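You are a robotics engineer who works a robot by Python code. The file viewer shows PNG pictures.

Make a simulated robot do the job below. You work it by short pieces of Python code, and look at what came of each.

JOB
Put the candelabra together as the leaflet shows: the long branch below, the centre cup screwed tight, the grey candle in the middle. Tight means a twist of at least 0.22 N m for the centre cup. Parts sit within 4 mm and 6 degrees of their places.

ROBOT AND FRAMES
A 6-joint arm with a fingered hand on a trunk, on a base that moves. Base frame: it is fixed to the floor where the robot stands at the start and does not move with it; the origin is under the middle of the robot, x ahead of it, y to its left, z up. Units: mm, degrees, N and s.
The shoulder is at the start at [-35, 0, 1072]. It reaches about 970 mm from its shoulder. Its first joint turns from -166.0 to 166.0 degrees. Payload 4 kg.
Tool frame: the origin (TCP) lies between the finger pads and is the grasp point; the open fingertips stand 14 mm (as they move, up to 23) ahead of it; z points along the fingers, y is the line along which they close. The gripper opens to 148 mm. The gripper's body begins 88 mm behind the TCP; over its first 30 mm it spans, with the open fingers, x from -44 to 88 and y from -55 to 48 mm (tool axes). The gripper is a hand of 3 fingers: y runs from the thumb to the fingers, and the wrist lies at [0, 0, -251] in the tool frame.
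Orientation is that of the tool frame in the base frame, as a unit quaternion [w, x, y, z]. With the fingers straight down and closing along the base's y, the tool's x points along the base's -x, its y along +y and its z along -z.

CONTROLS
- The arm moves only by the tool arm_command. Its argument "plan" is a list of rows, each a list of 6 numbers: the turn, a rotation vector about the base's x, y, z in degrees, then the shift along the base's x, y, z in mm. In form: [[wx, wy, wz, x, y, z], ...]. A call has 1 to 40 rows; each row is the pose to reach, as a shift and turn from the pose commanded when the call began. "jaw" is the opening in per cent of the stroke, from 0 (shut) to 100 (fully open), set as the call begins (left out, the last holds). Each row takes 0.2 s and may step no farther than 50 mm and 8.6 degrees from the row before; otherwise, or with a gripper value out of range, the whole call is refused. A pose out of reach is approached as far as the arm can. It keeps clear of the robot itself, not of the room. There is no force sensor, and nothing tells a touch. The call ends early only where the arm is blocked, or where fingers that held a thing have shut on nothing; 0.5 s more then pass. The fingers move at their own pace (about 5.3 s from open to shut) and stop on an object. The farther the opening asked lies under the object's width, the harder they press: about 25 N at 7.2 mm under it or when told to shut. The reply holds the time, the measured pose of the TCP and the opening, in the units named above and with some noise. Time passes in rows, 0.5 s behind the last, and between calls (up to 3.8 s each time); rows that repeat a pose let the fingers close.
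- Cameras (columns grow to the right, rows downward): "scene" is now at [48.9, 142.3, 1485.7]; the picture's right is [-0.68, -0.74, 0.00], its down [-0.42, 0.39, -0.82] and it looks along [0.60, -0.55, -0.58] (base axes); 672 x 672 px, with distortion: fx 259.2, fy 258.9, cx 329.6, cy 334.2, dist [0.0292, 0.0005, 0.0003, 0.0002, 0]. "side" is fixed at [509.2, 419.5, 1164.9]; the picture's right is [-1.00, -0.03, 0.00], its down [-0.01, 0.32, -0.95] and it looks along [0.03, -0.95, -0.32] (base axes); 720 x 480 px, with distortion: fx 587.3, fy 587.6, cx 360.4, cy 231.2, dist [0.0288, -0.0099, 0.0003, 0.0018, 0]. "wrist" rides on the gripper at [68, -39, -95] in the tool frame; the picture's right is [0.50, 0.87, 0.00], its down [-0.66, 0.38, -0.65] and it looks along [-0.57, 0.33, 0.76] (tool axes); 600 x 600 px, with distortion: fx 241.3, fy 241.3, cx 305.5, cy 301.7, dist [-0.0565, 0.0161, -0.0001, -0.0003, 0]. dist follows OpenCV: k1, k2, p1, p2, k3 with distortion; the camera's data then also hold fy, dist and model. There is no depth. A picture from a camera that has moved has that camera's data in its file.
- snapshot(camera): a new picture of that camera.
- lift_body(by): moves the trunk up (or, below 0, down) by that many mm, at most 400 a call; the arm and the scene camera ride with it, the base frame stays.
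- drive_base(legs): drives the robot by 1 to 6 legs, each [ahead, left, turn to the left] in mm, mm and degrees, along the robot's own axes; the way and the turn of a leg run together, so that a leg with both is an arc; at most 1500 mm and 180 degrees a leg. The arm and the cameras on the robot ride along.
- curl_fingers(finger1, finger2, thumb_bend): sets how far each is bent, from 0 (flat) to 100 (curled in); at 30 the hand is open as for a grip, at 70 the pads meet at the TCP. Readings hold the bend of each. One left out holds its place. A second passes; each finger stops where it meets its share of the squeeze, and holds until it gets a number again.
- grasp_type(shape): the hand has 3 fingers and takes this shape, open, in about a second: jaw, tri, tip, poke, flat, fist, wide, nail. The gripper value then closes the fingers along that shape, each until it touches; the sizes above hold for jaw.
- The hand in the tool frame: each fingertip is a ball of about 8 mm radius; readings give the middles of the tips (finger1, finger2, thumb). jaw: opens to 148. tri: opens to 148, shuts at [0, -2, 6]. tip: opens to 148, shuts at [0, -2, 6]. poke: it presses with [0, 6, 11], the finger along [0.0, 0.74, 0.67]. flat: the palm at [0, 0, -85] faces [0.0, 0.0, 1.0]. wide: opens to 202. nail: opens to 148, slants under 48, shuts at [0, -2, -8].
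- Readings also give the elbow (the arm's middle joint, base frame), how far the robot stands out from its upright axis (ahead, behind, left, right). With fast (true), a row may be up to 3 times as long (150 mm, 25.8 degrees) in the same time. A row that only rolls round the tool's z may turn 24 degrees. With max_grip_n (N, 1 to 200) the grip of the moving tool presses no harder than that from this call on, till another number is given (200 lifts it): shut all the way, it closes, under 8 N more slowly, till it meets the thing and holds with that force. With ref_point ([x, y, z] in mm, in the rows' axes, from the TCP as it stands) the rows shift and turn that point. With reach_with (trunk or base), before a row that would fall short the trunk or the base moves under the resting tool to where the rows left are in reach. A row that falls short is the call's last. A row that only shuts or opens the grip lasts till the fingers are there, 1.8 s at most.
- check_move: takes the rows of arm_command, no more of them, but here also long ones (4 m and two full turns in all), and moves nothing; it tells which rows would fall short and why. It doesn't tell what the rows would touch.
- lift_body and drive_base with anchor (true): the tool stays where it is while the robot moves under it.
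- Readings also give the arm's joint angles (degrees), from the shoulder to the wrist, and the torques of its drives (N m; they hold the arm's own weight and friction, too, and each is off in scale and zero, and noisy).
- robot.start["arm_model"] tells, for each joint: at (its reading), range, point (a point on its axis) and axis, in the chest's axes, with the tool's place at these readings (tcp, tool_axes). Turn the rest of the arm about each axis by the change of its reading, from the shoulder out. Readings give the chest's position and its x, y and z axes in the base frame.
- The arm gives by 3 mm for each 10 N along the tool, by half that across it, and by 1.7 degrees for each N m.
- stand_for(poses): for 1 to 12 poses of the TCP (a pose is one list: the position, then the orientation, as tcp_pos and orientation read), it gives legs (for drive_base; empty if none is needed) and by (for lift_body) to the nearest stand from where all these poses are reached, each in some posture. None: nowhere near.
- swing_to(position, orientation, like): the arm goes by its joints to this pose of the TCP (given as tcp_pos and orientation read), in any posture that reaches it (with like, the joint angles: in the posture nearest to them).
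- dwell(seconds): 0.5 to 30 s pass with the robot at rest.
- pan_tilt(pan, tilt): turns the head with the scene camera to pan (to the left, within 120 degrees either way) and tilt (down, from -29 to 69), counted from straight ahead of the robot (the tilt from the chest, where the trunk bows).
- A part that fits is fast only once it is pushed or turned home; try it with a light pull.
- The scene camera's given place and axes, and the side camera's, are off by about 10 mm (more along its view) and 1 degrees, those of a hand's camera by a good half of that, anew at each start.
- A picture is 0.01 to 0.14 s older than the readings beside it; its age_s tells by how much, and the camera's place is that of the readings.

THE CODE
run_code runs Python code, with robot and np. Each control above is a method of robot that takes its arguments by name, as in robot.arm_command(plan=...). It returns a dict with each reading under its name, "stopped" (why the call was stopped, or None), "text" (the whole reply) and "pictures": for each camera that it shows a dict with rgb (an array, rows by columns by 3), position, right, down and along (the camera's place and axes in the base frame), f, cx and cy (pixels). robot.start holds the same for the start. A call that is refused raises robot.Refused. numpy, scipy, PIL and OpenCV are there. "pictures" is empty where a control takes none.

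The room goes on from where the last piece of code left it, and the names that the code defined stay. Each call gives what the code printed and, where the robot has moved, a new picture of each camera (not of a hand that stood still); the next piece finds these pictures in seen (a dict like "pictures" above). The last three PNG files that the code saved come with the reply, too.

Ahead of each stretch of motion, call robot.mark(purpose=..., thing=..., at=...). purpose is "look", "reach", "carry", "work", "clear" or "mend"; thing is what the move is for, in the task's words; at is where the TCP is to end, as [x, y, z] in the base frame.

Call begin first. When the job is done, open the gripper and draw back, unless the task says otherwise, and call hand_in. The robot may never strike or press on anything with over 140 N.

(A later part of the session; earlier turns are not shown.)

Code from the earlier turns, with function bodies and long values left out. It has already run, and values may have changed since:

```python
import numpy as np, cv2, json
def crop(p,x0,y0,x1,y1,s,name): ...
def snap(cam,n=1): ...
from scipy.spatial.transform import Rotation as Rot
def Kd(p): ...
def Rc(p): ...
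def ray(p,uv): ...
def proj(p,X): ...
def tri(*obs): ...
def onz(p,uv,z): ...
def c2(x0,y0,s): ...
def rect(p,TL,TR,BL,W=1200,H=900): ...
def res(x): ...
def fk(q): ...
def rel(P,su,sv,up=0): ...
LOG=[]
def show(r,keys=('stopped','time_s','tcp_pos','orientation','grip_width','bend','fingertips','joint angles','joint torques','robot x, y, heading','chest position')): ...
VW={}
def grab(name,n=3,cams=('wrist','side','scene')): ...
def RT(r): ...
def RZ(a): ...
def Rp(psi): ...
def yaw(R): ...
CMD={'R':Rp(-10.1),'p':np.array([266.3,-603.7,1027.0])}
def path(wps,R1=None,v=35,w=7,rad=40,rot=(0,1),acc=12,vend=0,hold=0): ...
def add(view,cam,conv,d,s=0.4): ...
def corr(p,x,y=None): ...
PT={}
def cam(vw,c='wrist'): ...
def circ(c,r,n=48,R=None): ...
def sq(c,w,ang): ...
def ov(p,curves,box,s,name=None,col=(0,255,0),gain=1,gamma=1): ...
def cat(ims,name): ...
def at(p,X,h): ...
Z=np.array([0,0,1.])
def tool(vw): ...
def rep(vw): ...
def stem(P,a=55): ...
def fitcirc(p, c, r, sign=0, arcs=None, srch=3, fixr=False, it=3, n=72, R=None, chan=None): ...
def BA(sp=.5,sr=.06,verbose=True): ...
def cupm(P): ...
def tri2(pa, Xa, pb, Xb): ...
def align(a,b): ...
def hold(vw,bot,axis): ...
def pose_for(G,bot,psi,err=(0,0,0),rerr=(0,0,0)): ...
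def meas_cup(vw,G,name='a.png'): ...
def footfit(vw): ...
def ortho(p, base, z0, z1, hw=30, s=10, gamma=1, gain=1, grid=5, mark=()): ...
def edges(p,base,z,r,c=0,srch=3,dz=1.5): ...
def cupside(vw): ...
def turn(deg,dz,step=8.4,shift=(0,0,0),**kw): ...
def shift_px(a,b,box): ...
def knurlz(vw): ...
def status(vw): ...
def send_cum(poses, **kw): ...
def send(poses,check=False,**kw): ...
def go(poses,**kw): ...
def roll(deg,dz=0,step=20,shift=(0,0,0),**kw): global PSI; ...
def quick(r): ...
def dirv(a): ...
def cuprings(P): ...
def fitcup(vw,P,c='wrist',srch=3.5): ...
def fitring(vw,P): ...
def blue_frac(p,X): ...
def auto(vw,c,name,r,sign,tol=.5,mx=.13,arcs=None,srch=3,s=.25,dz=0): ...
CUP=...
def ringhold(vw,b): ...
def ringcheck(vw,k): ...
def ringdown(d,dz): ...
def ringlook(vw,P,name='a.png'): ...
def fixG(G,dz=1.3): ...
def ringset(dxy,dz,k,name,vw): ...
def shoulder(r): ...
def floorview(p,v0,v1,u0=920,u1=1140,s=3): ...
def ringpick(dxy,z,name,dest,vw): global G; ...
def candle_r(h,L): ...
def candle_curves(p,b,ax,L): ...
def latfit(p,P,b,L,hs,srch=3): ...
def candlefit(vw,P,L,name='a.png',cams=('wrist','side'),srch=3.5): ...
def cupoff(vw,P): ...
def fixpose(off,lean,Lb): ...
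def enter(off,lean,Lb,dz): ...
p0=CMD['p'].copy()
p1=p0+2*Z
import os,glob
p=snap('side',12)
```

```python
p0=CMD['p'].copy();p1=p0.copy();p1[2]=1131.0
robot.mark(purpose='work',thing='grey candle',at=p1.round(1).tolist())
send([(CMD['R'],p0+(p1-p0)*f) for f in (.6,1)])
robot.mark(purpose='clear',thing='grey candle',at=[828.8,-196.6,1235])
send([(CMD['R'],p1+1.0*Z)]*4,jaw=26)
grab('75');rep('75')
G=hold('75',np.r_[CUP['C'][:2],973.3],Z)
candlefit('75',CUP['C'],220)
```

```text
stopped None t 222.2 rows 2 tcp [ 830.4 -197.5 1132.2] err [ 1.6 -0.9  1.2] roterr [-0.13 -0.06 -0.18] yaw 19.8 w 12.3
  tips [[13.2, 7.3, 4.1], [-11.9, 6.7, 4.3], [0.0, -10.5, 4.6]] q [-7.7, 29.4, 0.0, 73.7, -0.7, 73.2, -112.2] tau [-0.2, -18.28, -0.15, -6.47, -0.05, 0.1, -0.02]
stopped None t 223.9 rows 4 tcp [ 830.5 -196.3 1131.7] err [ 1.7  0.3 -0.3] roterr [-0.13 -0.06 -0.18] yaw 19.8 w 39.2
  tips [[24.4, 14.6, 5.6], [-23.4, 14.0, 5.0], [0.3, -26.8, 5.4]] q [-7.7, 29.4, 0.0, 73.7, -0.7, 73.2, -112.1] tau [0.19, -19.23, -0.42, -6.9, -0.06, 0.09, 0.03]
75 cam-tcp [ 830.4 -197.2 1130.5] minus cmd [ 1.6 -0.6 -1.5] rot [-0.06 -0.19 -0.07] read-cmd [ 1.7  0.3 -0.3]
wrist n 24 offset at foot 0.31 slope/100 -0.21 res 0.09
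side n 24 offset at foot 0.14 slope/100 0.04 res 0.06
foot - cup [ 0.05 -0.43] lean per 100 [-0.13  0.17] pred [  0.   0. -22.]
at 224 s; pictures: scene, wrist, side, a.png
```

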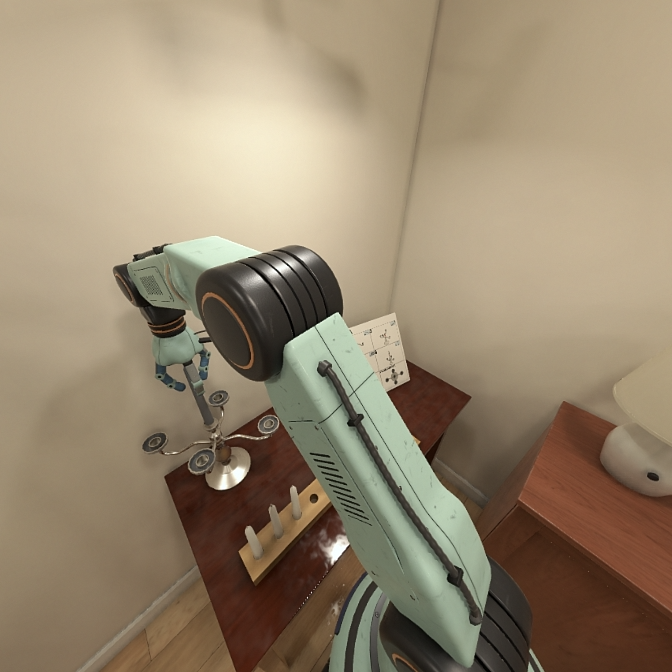

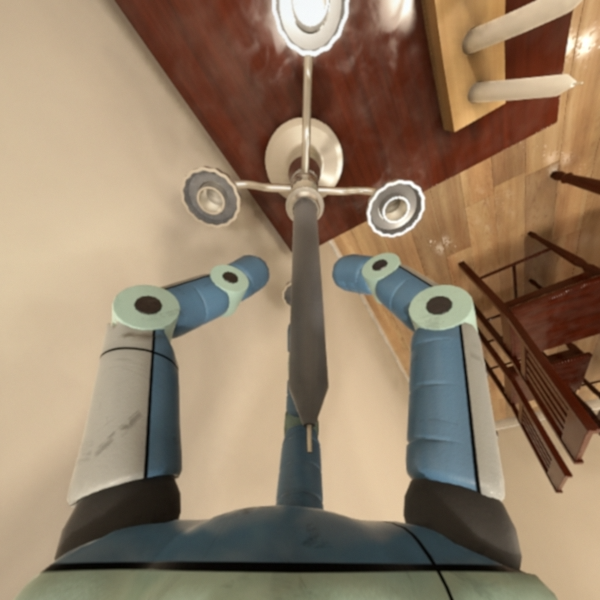

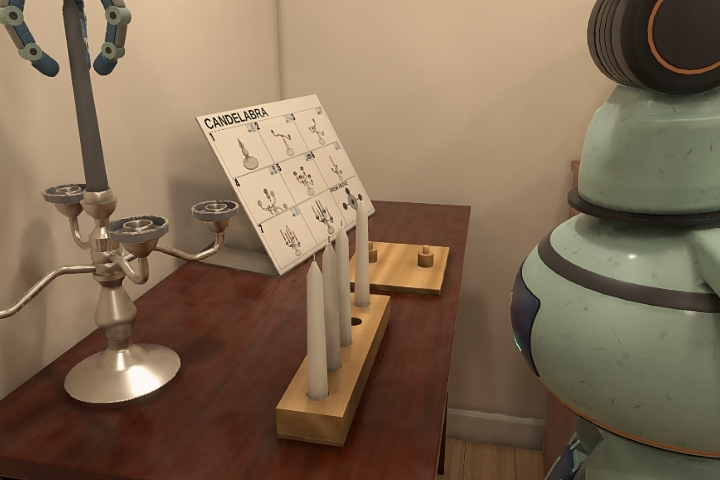

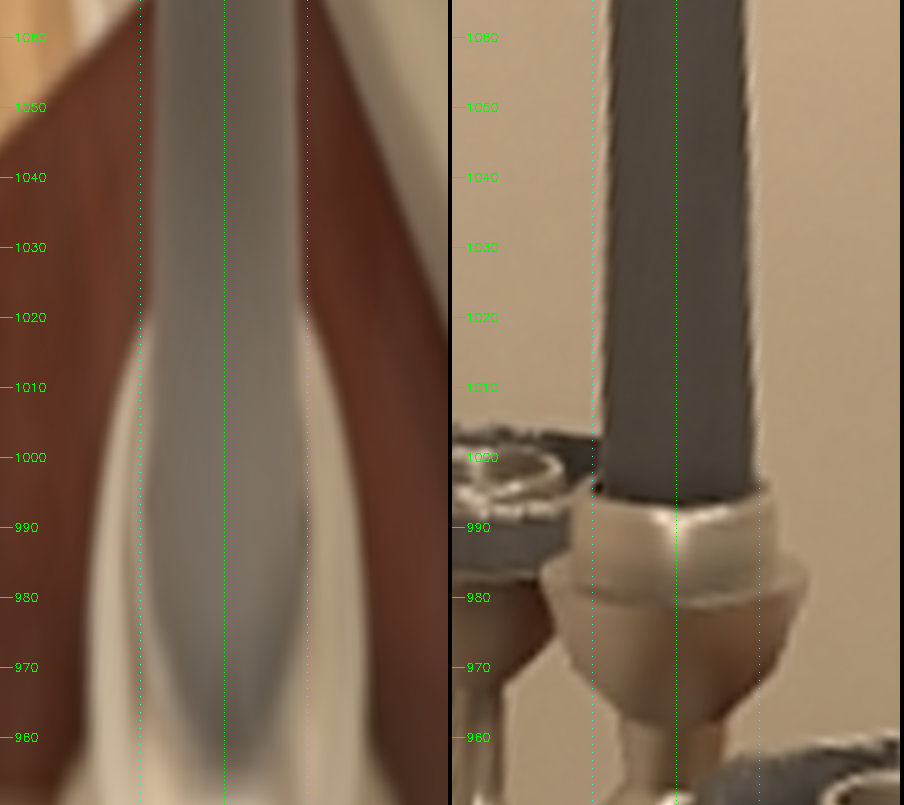

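```python
WC={k:np.array(PT[k+' top'],float) for k in('c1','c2','c3','c5')};print(WC)
ims=[]
for c,box,s in(('side',(280,180,400,420),4),('wrist',(430,0,600,130),4),('scene',(230,470,330,580),4)):
    p=cam('75',c);cv=[]
    for k in WC: cv+=candle_curves(p,np.r_[WC[k][:2],766.2],Z,180)
    ims.append(ov(p,cv,box,s))
cat(ims,'a.png')
c=WC['c1']
P1=path([[CMD['p'][0],CMD['p'][1],1248],[715,-158,1232],[c[0]+.5,c[1]+.5,1060],[c[0]+.5,c[1]+.5,896]],30,v=38,rad=[24,60,70],rot=(.2,.75))
print(len(P1),send(P1,check=True));print(np.array([p for R,p in P1]).round(0))
```

```text
{'c1': array([ 581.675447  , -112.92086253,  946.3317756 ]), 'c2': array([ 572.22430492, -168.07566213,  946.19180294]), 'c3': array([ 562.33866965, -222.94066716,  946.10631387]), 'c5': array([ 541.85976625, -333.37411795,  946.24516116])}
20 every row is in reach
[[ 829. -197. 1138.]
 [ 829. -197. 1155.]
 [ 829. -197. 1184.]
 [ 829. -197. 1221.]
 [ 810. -190. 1245.]
 [ 776. -179. 1241.]
 [ 742. -167. 1233.]
 [ 711. -157. 1217.]
 [ 685. -148. 1193.]
 [ 663. -140. 1165.]
 [ 641. -133. 1136.]
 [ 619. -125. 1108.]
 [ 601. -119. 1077.]
 [ 589. -115. 1043.]
 [ 583. -113. 1007.]
 [ 582. -112.  970.]
 [ 582. -112.  938.]
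 [ 582. -112.  914.]
 [ 582. -112.  901.]
 [ 582. -112.  896.]]
at 224 s; pictures: scene, wrist, side, a.png
```

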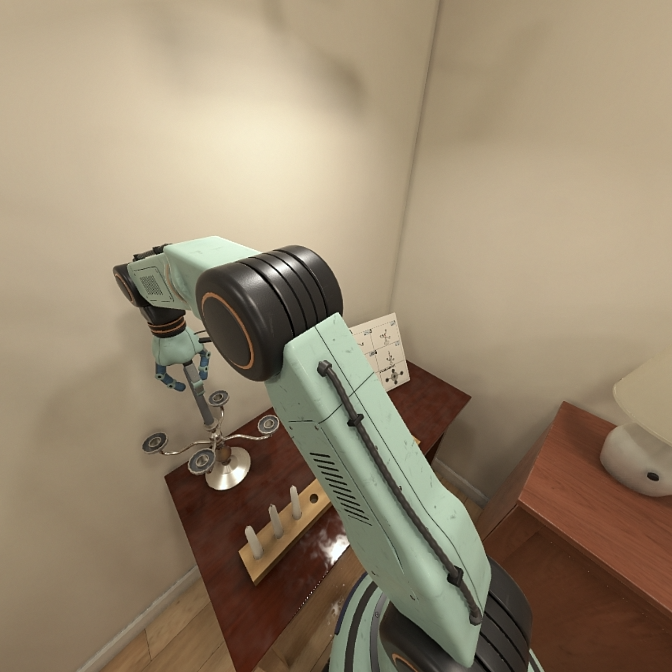

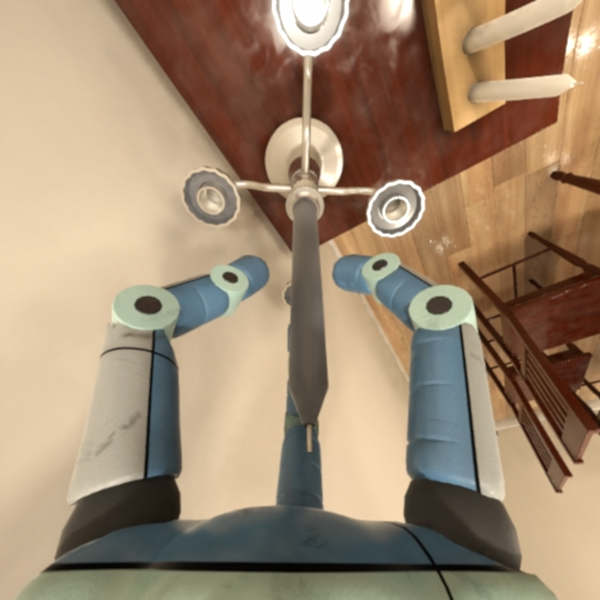

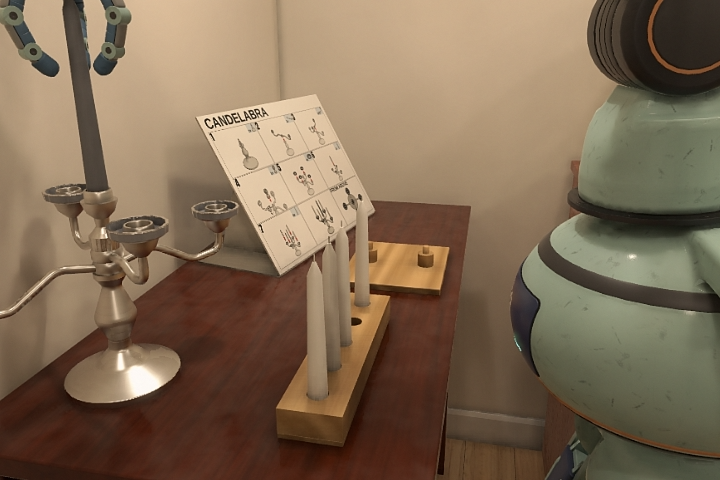

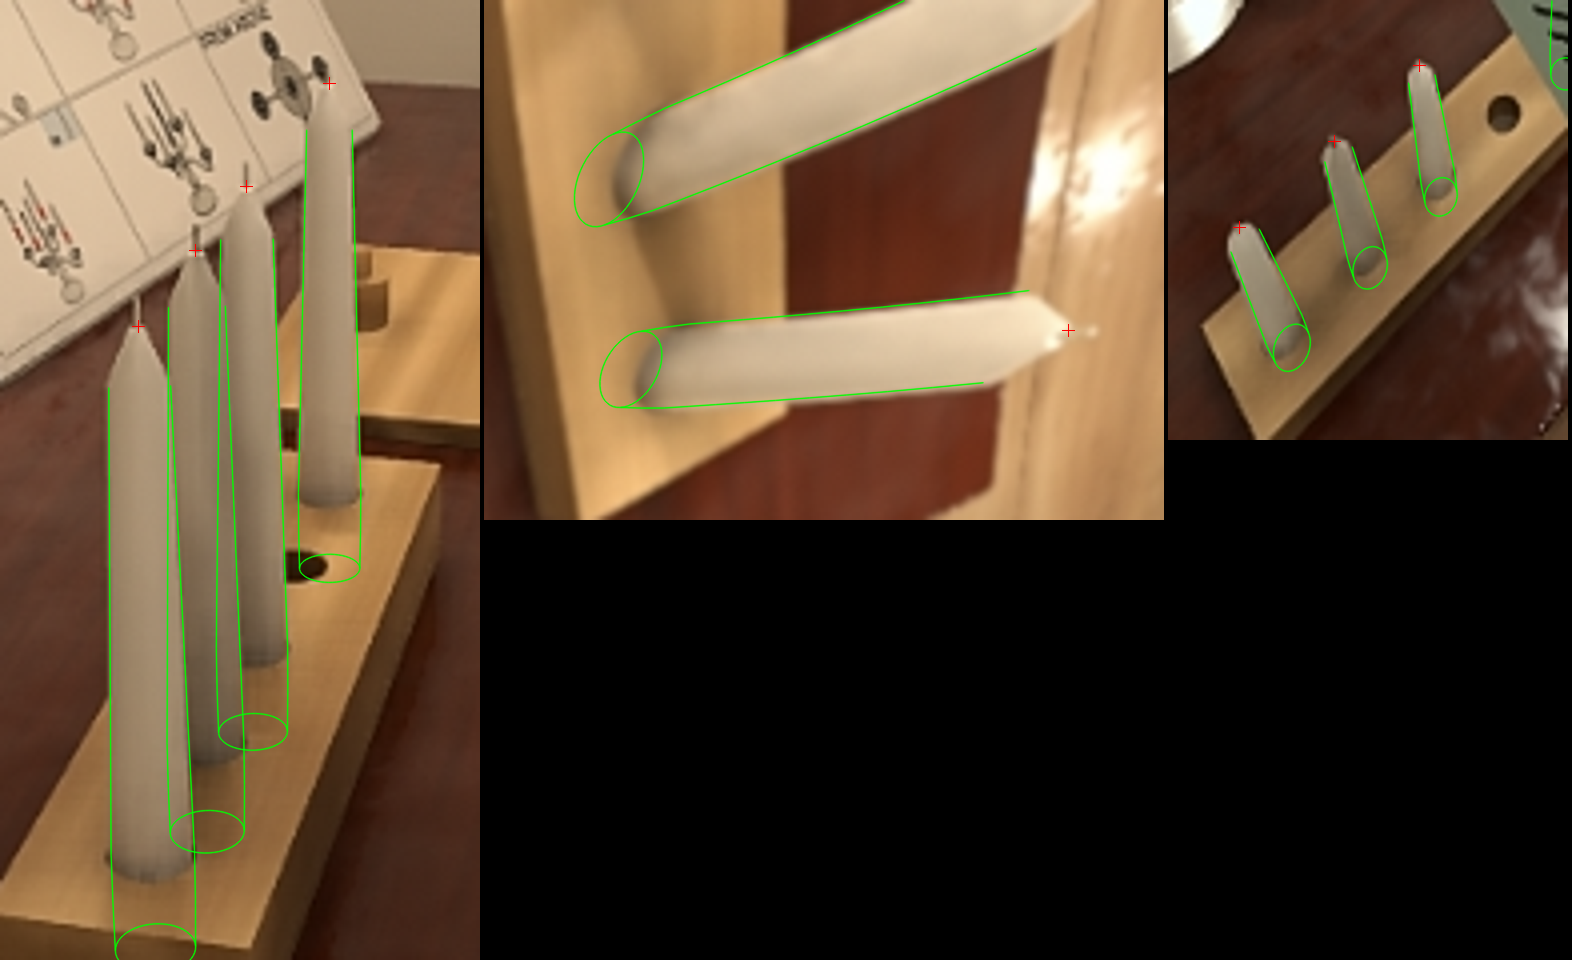

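```python
c=WC['c1']
robot.mark(purpose='reach',thing='white candle',at=[round(c[0],1),round(c[1],1),896])
go(path([[CMD['p'][0],CMD['p'][1],1256],[715,-158,1240],[c[0]+.5,c[1]+.5,1070],[c[0]+.5,c[1]+.5,975]],30,v=34,rad=[22,60,70],rot=(.25,.8)))
grab('76');rep('76')
G=hold('76',np.r_[c[:2],766.2],Z)
candlefit('76',np.r_[c[:2],900],180)
```

```text
stopped None t 228.4 rows 20 tcp [ 581.5 -113.5  974.8] err [-0.7 -1.1 -0.2] roterr [ 0.28 -0.16  0.02] yaw 30.0 w 39.2
  tips [[24.4, 14.6, 5.6], [-23.4, 14.0, 5.0], [0.3, -26.8, 5.4]] q [-20.0, 11.3, 0.0, 136.3, -3.1, 27.8, -107.4] tau [0.34, -10.7, -0.33, -3.72, 0.06, -0.07, -0.01]
76 cam-tcp [ 582.  -114.   974.2] minus cmd [-0.2 -1.5 -0.8] rot [ 0.19 -0.17 -0.04] read-cmd [-0.7 -1.1 -0.2]
wrist n 25 offset at foot -0.19 slope/100 -0.00 res 0.06
side n 22 offset at foot -0.50 slope/100 0.09 res 0.10
foot - cup [0.38 0.99] lean per 100 [-0.07 -0.12] pred [   0.     0.  -133.8]
at 228 s; pictures: scene, wrist, side, a.png
```

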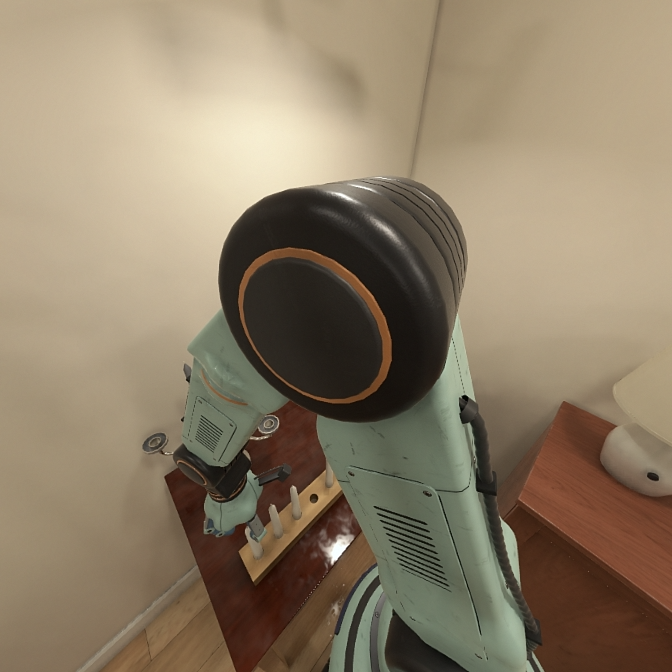

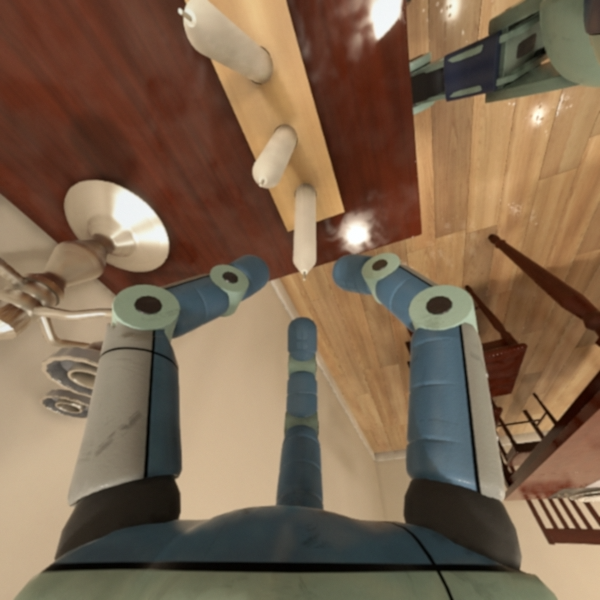

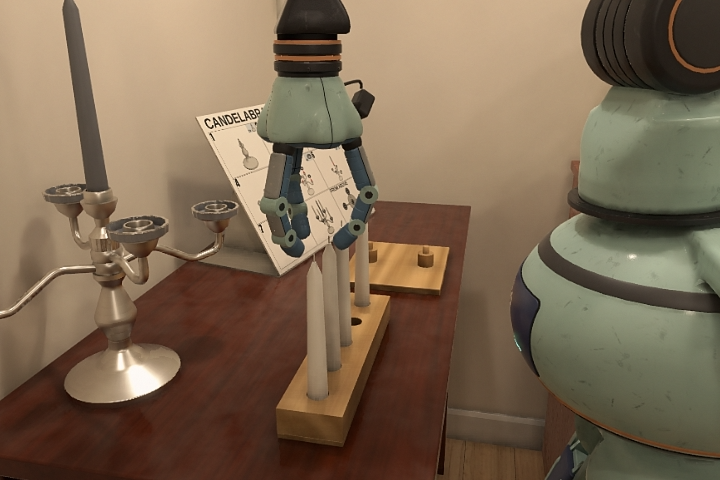

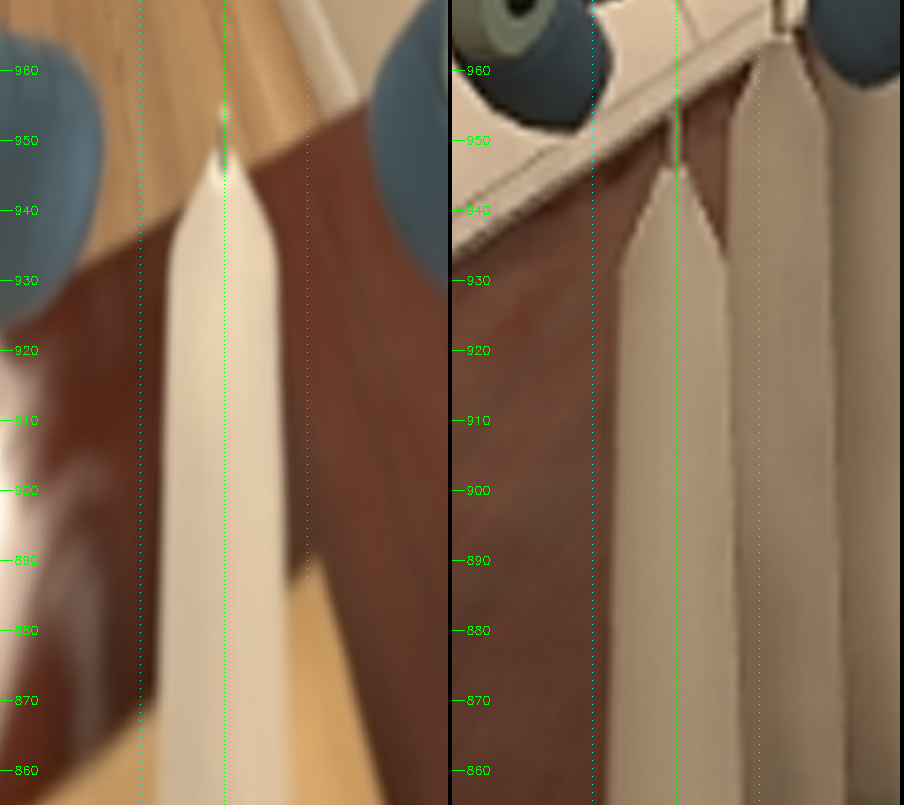

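```python
def pickwhite(dxy,name):
    p1=np.r_[CMD['p'][:2]+dxy,896.]
    go(path([np.r_[p1[:2],CMD['p'][2]-20],p1],v=22,acc=10,rad=5))
    send([(CMD['R'],CMD['p'])]*5,jaw=0,max_grip_n=18)
    grab(name+'g');rep(name+'g')
    assert 8<LOG[-1]['grip_width']<18
pickwhite([1.0,.7],'77')
robot.mark(purpose='carry',thing='white candle',at=(CUP['L1']+108*Z).round(1).tolist())
go(path([CMD['p']+100*Z],v=22,acc=7))
grab('77');rep('77')
R,t=tool('77');G=hold('77',t-129.5*Z,Z)
X=candlefit('77',t-129.5*Z,180)
```

```text
stopped None t 230.0 rows 7 tcp [ 582.5 -112.7  895.3] err [-0.7 -1.  -0.7] roterr [ 0.28 -0.16 -0.2 ] yaw 29.8 w 39.2
  tips [[24.4, 14.6, 5.6], [-23.4, 14.0, 5.0], [0.3, -26.8, 5.4]] q [-19.8, 24.4, 0.0, 137.1, -5.9, 13.9, -104.7] tau [-0.06, -13.97, -0.21, -2.05, -0.08, -0.07, 0.03]
stopped None t 232.6 rows 5 tcp [ 582.4 -112.8  895.4] err [-0.8 -1.1 -0.6] roterr [ 0.03 -0.11  0.02] yaw 30.0 w 11.3
  tips [[12.0, 7.4, 6.7], [-11.9, 8.1, 5.7], [0.1, -10.8, 5.0]] q [-19.8, 24.4, 0.0, 137.1, -6.0, 13.9, -104.5] tau [-0.07, -13.74, -0.29, -2.58, -0.03, 0.03, 0.06]
77g cam-tcp [ 582.7 -113.6  895.7] minus cmd [-0.5 -1.8 -0.3] rot [ 0.25 -0.15 -0.05] read-cmd [-0.8 -1.1 -0.6]
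stopped None t 234.7 rows 9 tcp [ 584.3 -112.5  997.1] err [ 1.1 -0.8  1.1] roterr [ 0.31 -0.27 -0.09] yaw 29.9 w 11.3
  tips [[12.0, 7.4, 6.7], [-11.9, 8.1, 5.7], [0.4, -11.4, 6.8]] q [-20.3, 8.3, 0.0, 135.1, -2.8, 31.9, -107.5] tau [-0.63, -11.37, -0.2, -3.91, -0.13, 0.1, 0.01]
77 cam-tcp [ 584.  -113.6  996.5] minus cmd [ 0.9 -1.9  0.5] rot [ 0.2  -0.28 -0.11] read-cmd [ 1.1 -0.8  1.1]
wrist n 17 offset at foot -1.28 slope/100 0.10 res 0.04
side n 18 offset at foot -0.62 slope/100 0.07 res 0.09
foot - cup [0.27 2.82] lean per 100 [-0.04 -0.25] pred [ 0. -0. -0.]
at 235 s; pictures: scene, wrist, side, a.png
```

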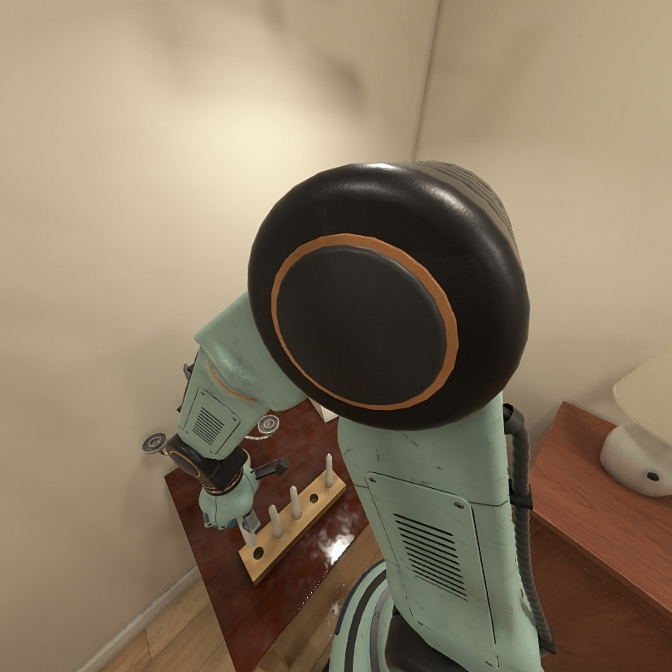

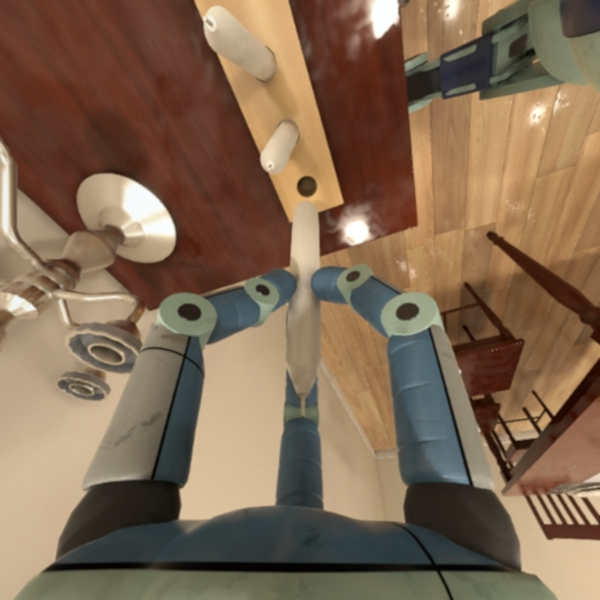

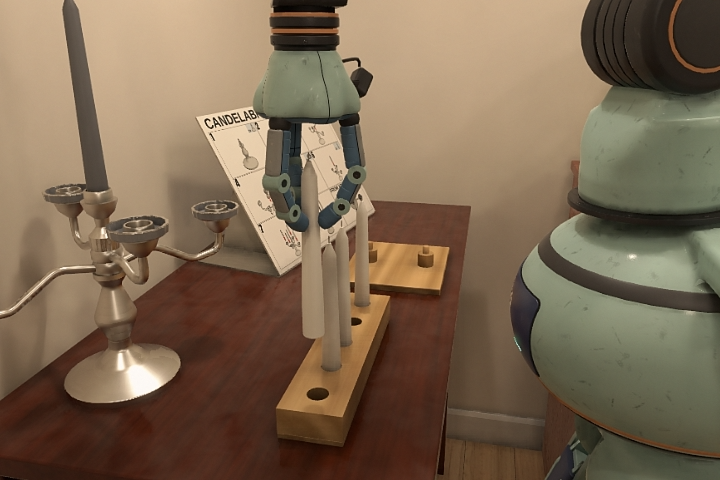

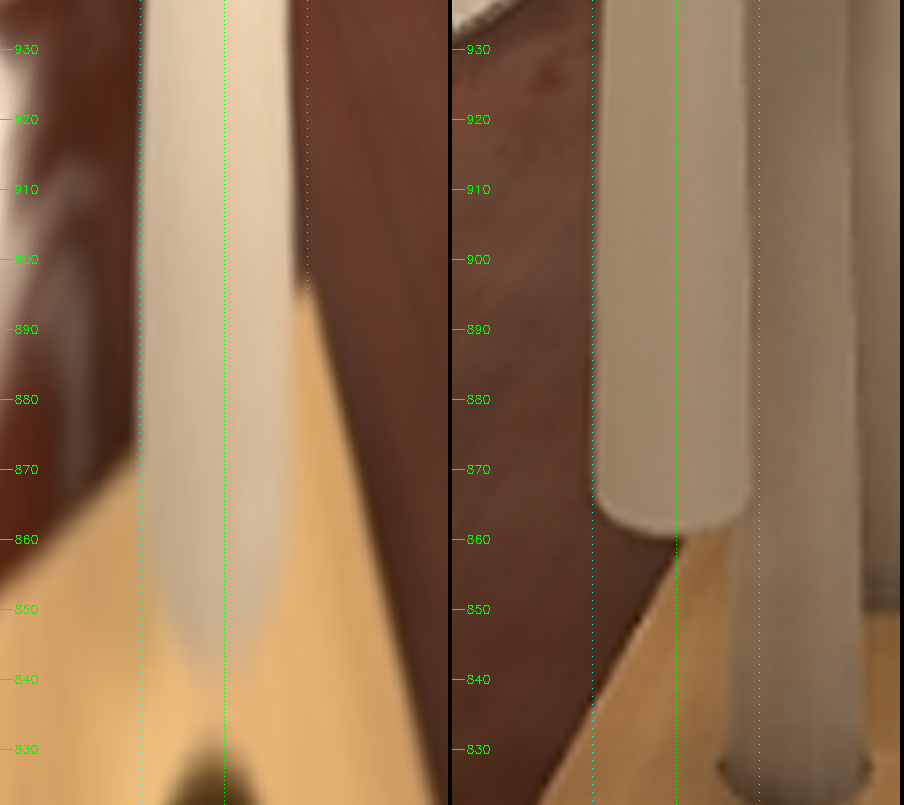

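```python
R,t=tool('77');G=hold('77',t+[0,2.3,-129.3],[-.04,-.25,100])
R1,p1=pose_for(G,CUP['L1']+12*Z,20,err=(.5,-1,0))
print(p1,Rot.from_matrix(R1@Rp(20).T).as_rotvec(degrees=True))
P1=path([[590,-105,1090],[740,-58,1145],[895,-68,1150],np.r_[p1[:2],1125],p1],R1,v=32,acc=8,rad=[60,70,30,20],rot=(.05,.6))
print(np.array([p for R,p in P1]).round(0))
go(P1)
grab('78');rep('78')
X=candlefit('78',CUP['L1'],180,cams=('wrist','scene'))
print(cupoff('78',CUP['L1']))
```

```text
[ 925.61147375  -89.05625763 1086.60533558] [ 1.69918881e-02 -2.59190139e-01  7.78543594e-16]
[[ 583. -111. 1000.]
 [ 584. -111. 1011.]
 [ 586. -109. 1031.]
 [ 591. -106. 1057.]
 [ 605. -101. 1083.]
 [ 628.  -93. 1102.]
 [ 655.  -85. 1114.]
 [ 683.  -76. 1124.]
 [ 712.  -69. 1133.]
 [ 742.  -64. 1140.]
 [ 772.  -62. 1144.]
 [ 803.  -62. 1147.]
 [ 834.  -64. 1148.]
 [ 864.  -66. 1149.]
 [ 894.  -71. 1146.]
 [ 916.  -82. 1133.]
 [ 925.  -88. 1114.]
 [ 926.  -89. 1099.]
 [ 926.  -89. 1090.]
 [ 926.  -89. 1087.]]
stopped None t 239.0 rows 20 tcp [ 926.8  -90.2 1085.4] err [ 1.2 -1.1 -1.2] roterr [0.14 0.05 0.04] yaw 20.0 w 11.2
  tips [[12.0, 7.4, 6.7], [-12.2, 7.3, 6.1], [0.4, -11.4, 6.8]] q [-17.3, 50.8, 0.0, 42.5, -1.3, 82.0, -102.7] tau [-0.37, -24.66, -0.31, -7.09, -0.09, -0.04, 0.05]
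78 cam-tcp [ 926.2  -90.3 1086. ] minus cmd [ 0.5 -1.2 -0.6] rot [ 0.08 -0.11 -0.12] read-cmd [ 1.2 -1.1 -1.2]
wrist n 21 offset at foot 0.82 slope/100 -0.44 res 0.10
scene n 18 offset at foot -1.48 slope/100 1.22 res 0.19
foot - cup [2.27 1.33] lean per 100 [-1.58 -1.11] pred [ 0.3 -0.1 11.4]
(array([927.84, -88.21, 945.3 ]), 11.9, 0.07)
at 239 s; pictures: scene, wrist, side, a.png
```

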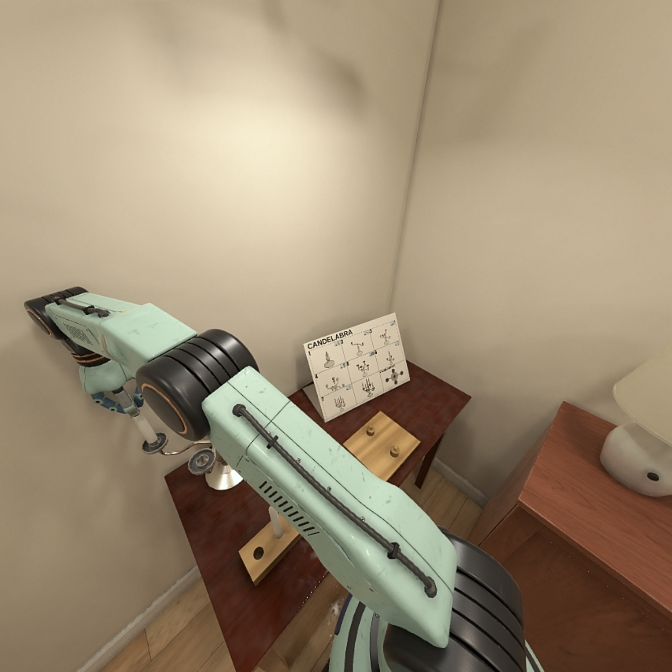

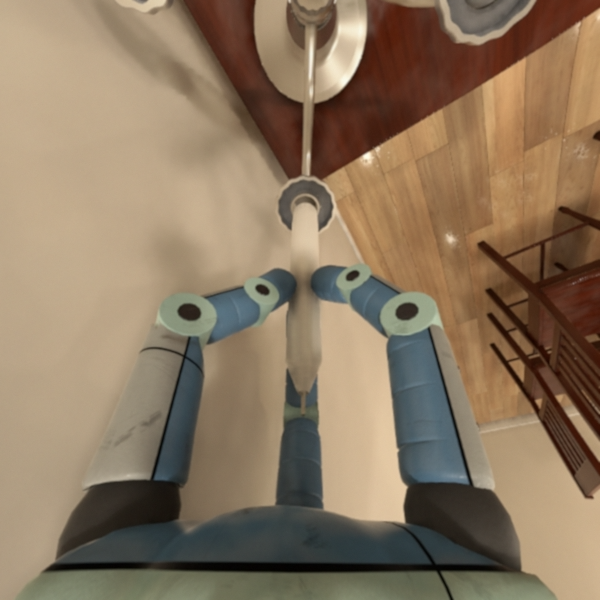

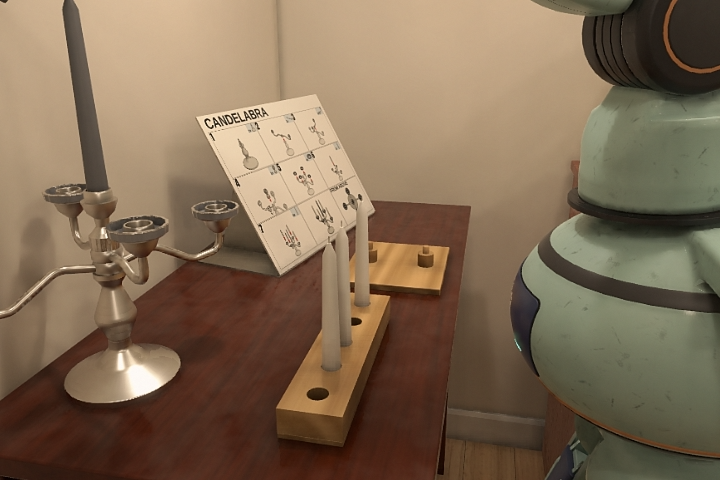

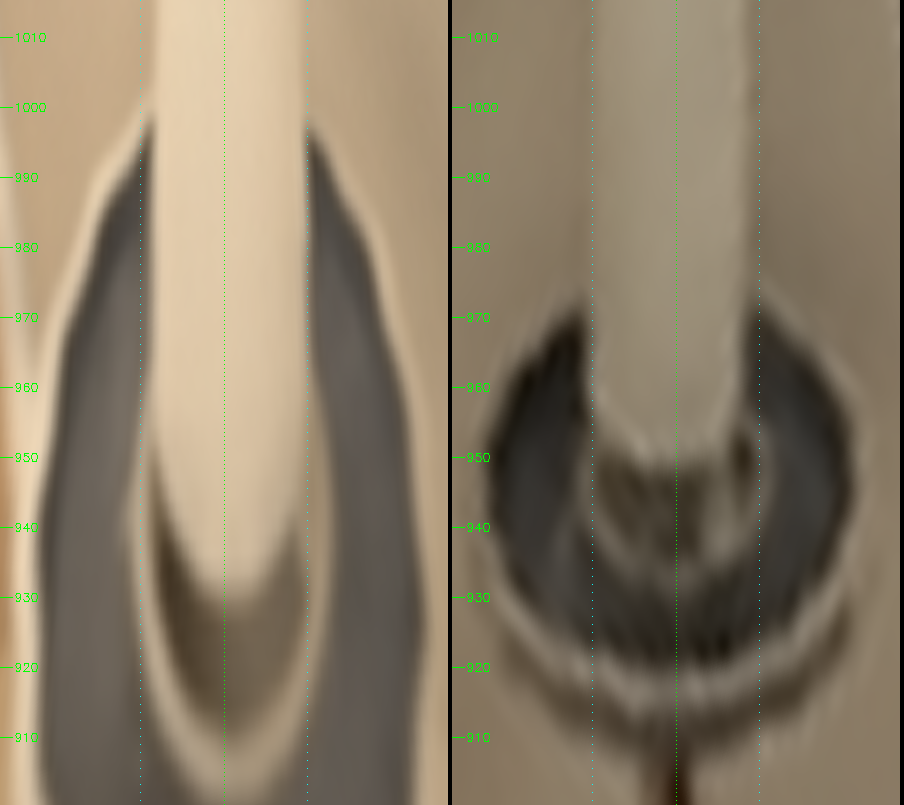

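```python
def down(dxy,dz,n=4):
    p0=CMD['p'].copy();fs={3:(.45,.8,1),4:(.3,.62,.86,1),5:(.22,.5,.74,.9,1)}[n]
    return send([(CMD['R'],p0+np.r_[np.array(dxy)*min(1,f*2),-dz*f]) for f in fs])
def still(a,b): print('foot',shift_px(VW[a]['side'],VW[b]['side'],(60,345,190,410)),'arm',shift_px(VW[a]['side'],VW[b]['side'],(0,262,70,328)),'L2',shift_px(VW[a]['side'],VW[b]['side'],(150,225,235,265)))
down([-.2,-.6],14.5)
grab('79');rep('79');still('78','79')
X=candlefit('79',CUP['L1'],180,cams=('wrist','scene'))
```

```text
stopped None t 240.1 rows 4 tcp [ 925.7  -90.4 1072.9] err [ 0.3 -0.7  0.8] roterr [ 0.02  0.03 -0.08] yaw 19.9 w 11.2
  tips [[12.0, 7.4, 6.7], [-12.2, 7.3, 6.1], [0.4, -11.4, 6.8]] q [-17.2, 51.0, 0.0, 44.3, -1.3, 80.0, -102.7] tau [-0.53, -23.62, -0.21, -6.99, -0.03, -0.07, -0.01]
79 cam-tcp [ 924.8  -90.6 1072.6] minus cmd [-0.6 -0.9  0.5] rot [ 0.04  0.02 -0.04] read-cmd [ 0.3 -0.7  0.8]
foot (array([0., 0.], dtype=float32), 1.0) arm (array([-0.02,  0.06], dtype=float32), 1.0) L2 (array([-0.01,  0.02], dtype=float32), 1.0)
wrist n 21 offset at foot -0.07 slope/100 -0.36 res 0.11
scene n 16 offset at foot -0.22 slope/100 -1.11 res 0.40
foot - cup [0.1  0.21] lean per 100 [0.48 1.08] pred [-1.3 -0.4 -2. ]
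at 240 s; pictures: scene, wrist, side, a.png
```

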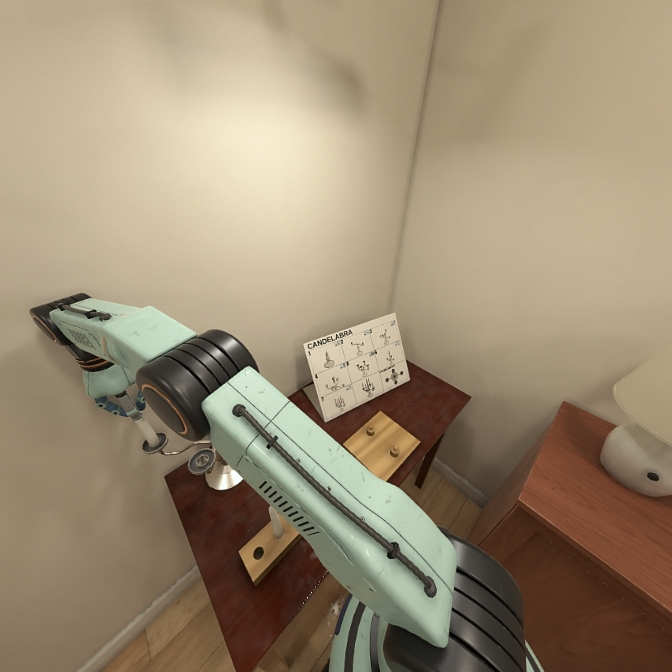

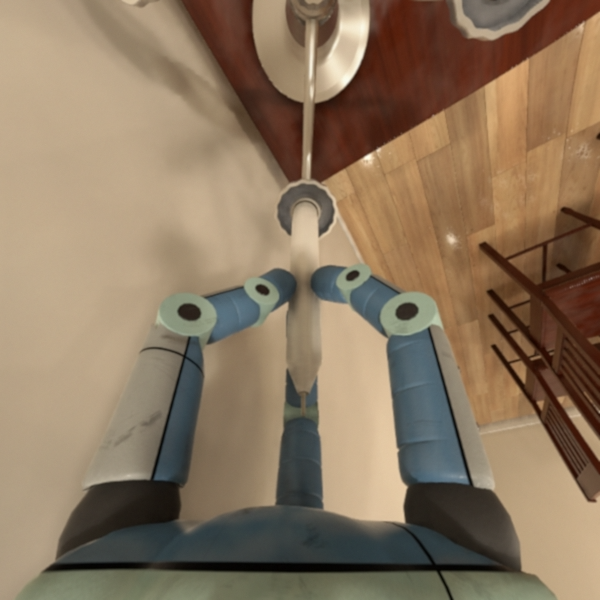

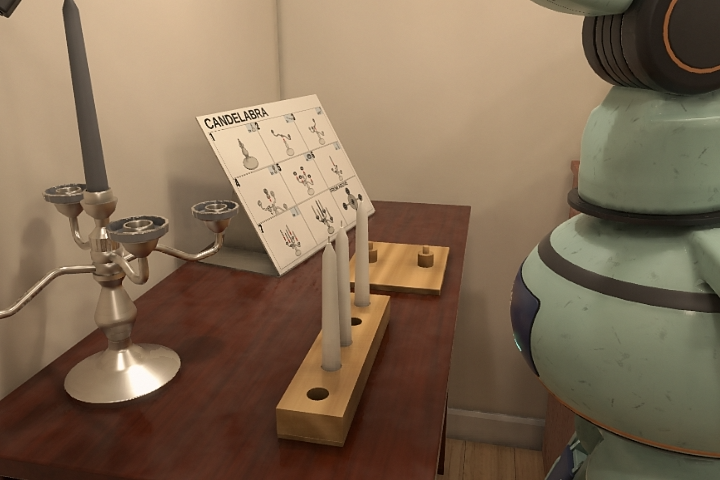

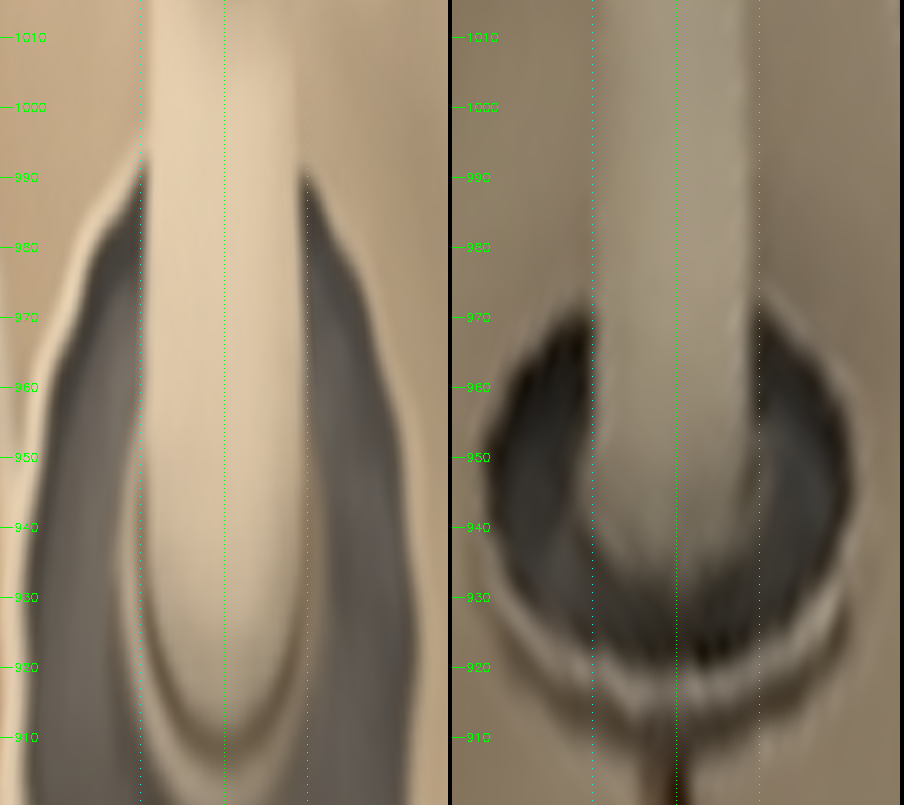

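```python
down([-.3,.3],20.3,5)
grab('80');rep('80');still('78','80')
print('wick',shift_px(VW['78']['wrist'],VW['80']['wrist'],(290,370,318,420)))
X=candlefit('80',CUP['L1'],180,cams=('wrist','scene'))
```

```text
stopped None t 241.5 rows 5 tcp [ 925.2  -89.8 1053.2] err [ 0.1 -0.4  1.4] roterr [ 0.18 -0.17 -0.08] yaw 19.9 w 11.3
  tips [[12.0, 7.4, 6.7], [-12.2, 7.3, 6.1], [0.4, -11.4, 6.8]] q [-17.2, 51.3, 0.0, 46.9, -1.3, 77.0, -102.6] tau [-0.23, -22.02, -0.52, -5.83, -0.01, 0.02, 0.01]
80 cam-tcp [ 925.6  -89.8 1054. ] minus cmd [ 0.5 -0.4  2.2] rot [ 0.14 -0.16 -0.01] read-cmd [ 0.1 -0.4  1.4]
foot (array([0.  , 0.01], dtype=float32), 1.0) arm (array([-0.02,  0.11], dtype=float32), 0.99) L2 (array([-0.05, -0.03], dtype=float32), 0.99)
wick (array([-0.01,  0.86], dtype=float32), 0.92)
wrist n 19 offset at foot -0.04 slope/100 -0.35 res 0.07
scene n 10 offset at foot -0.91 slope/100 0.65 res 0.14
foot - cup [0.72 0.87] lean per 100 [-1.   -0.58] pred [ -0.1   0.6 -20.6]
at 241 s; pictures: scene, wrist, side, a.png
```

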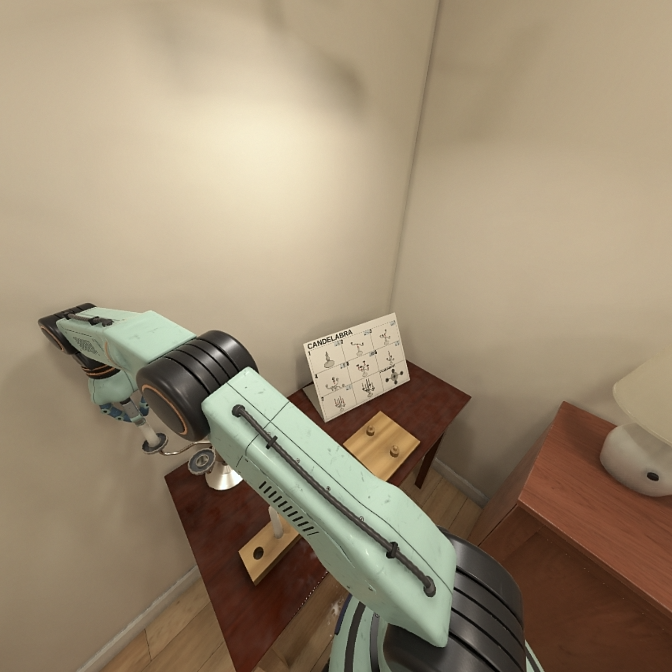

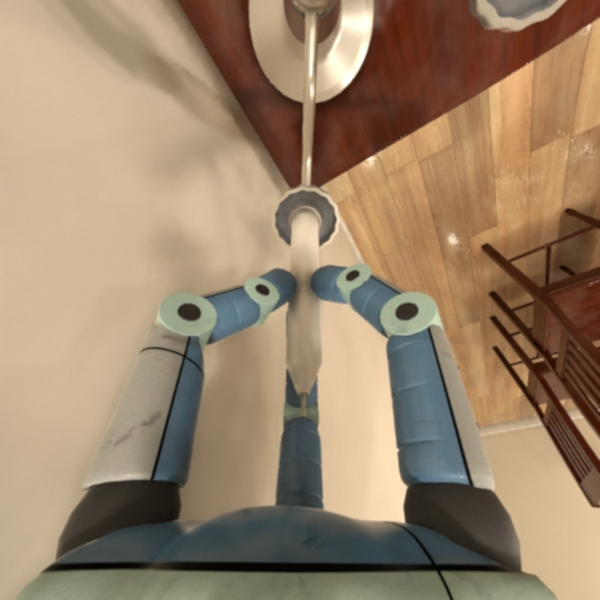

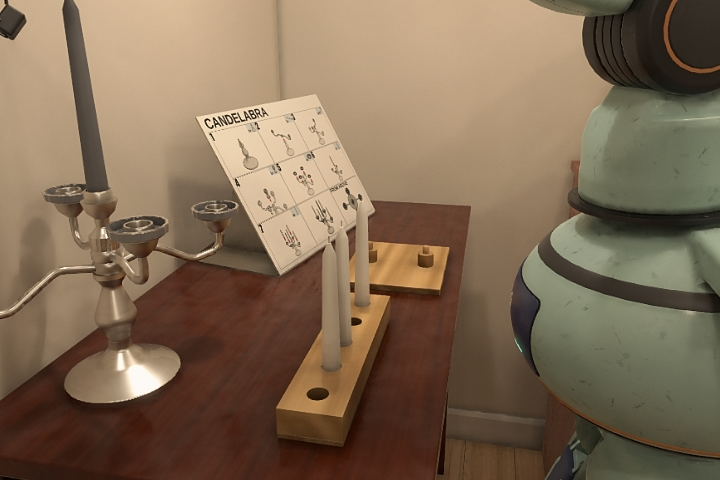

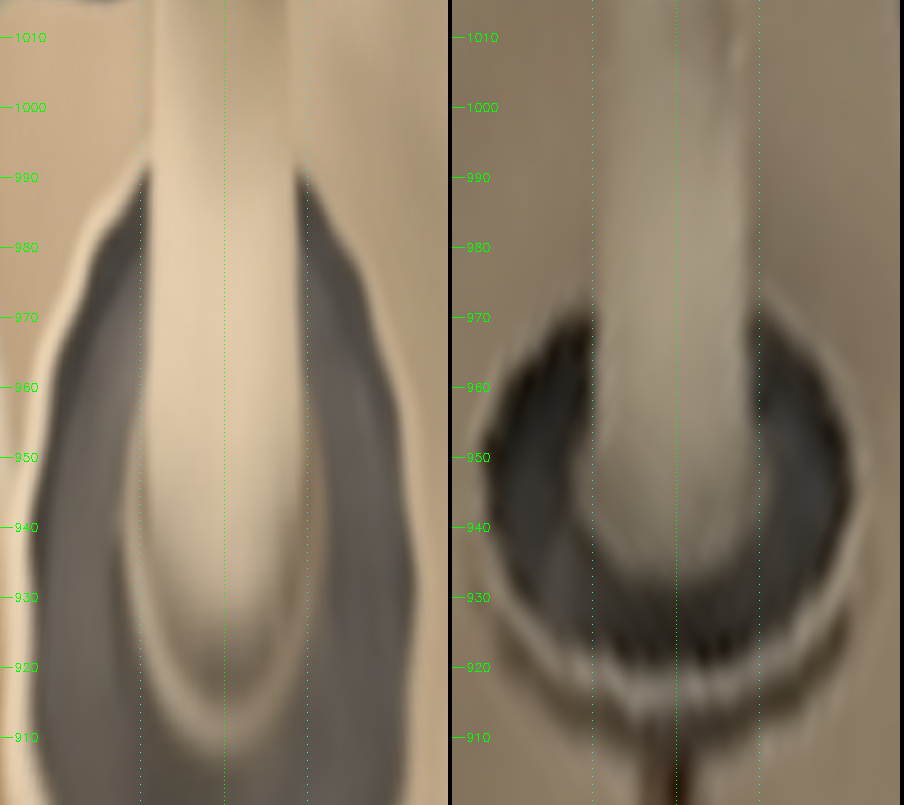

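```python
def letgo(cup,name,dz,cams):
    global G
    robot.mark(purpose='clear',thing='white candle',at=(CMD['p']+100*Z).round(1).tolist())
    send([(CMD['R'],CMD['p']+dz*Z)]*4,jaw=26)
    grab(name);rep(name)
    G=hold(name,CUP[cup]-22*Z,Z)
    candlefit(name,CUP[cup],180,cams=cams)
    p=cam(name);ov(p,candle_curves(p,CUP[cup]-22*Z,Z,180),(230,170,380,440),3.5,'b.png')
letgo('L1','81',1.2,('wrist','scene'));still('78','81')
```

```text
stopped None t 242.6 rows 4 tcp [ 924.8  -88.8 1052.7] err [-0.3  0.6 -0.3] roterr [ 0.16 -0.06 -0.19] yaw 19.8 w 39.2
  tips [[24.1, 14.7, 6.7], [-23.6, 14.1, 5.8], [-0.7, -26.7, 6.0]] q [-17.3, 51.2, 0.0, 47.1, -1.3, 76.9, -102.6] tau [-0.26, -24.11, -0.07, -7.43, -0.05, 0.01, -0.03]
81 cam-tcp [ 925.1  -90.7 1052.5] minus cmd [ 0.  -1.3 -0.5] rot [ 0.11 -0.03 -0.04] read-cmd [-0.3  0.6 -0.3]
wrist n 22 offset at foot 1.26 slope/100 0.12 res 0.08
scene n 14 offset at foot -0.73 slope/100 0.10 res 0.14
foot - cup [2.2  0.58] lean per 100 [ 0.06 -0.1 ] pred [ -0.  -0. -22.]
b.png (230, 170, 380, 440) 3.5
foot (array([-0.,  0.], dtype=float32), 1.0) arm (array([-0.08,  0.07], dtype=float32), 1.0) L2 (array([-0.04, -0.03], dtype=float32), 0.99)
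at 243 s; pictures: scene, wrist, side, a.png, b.png
```

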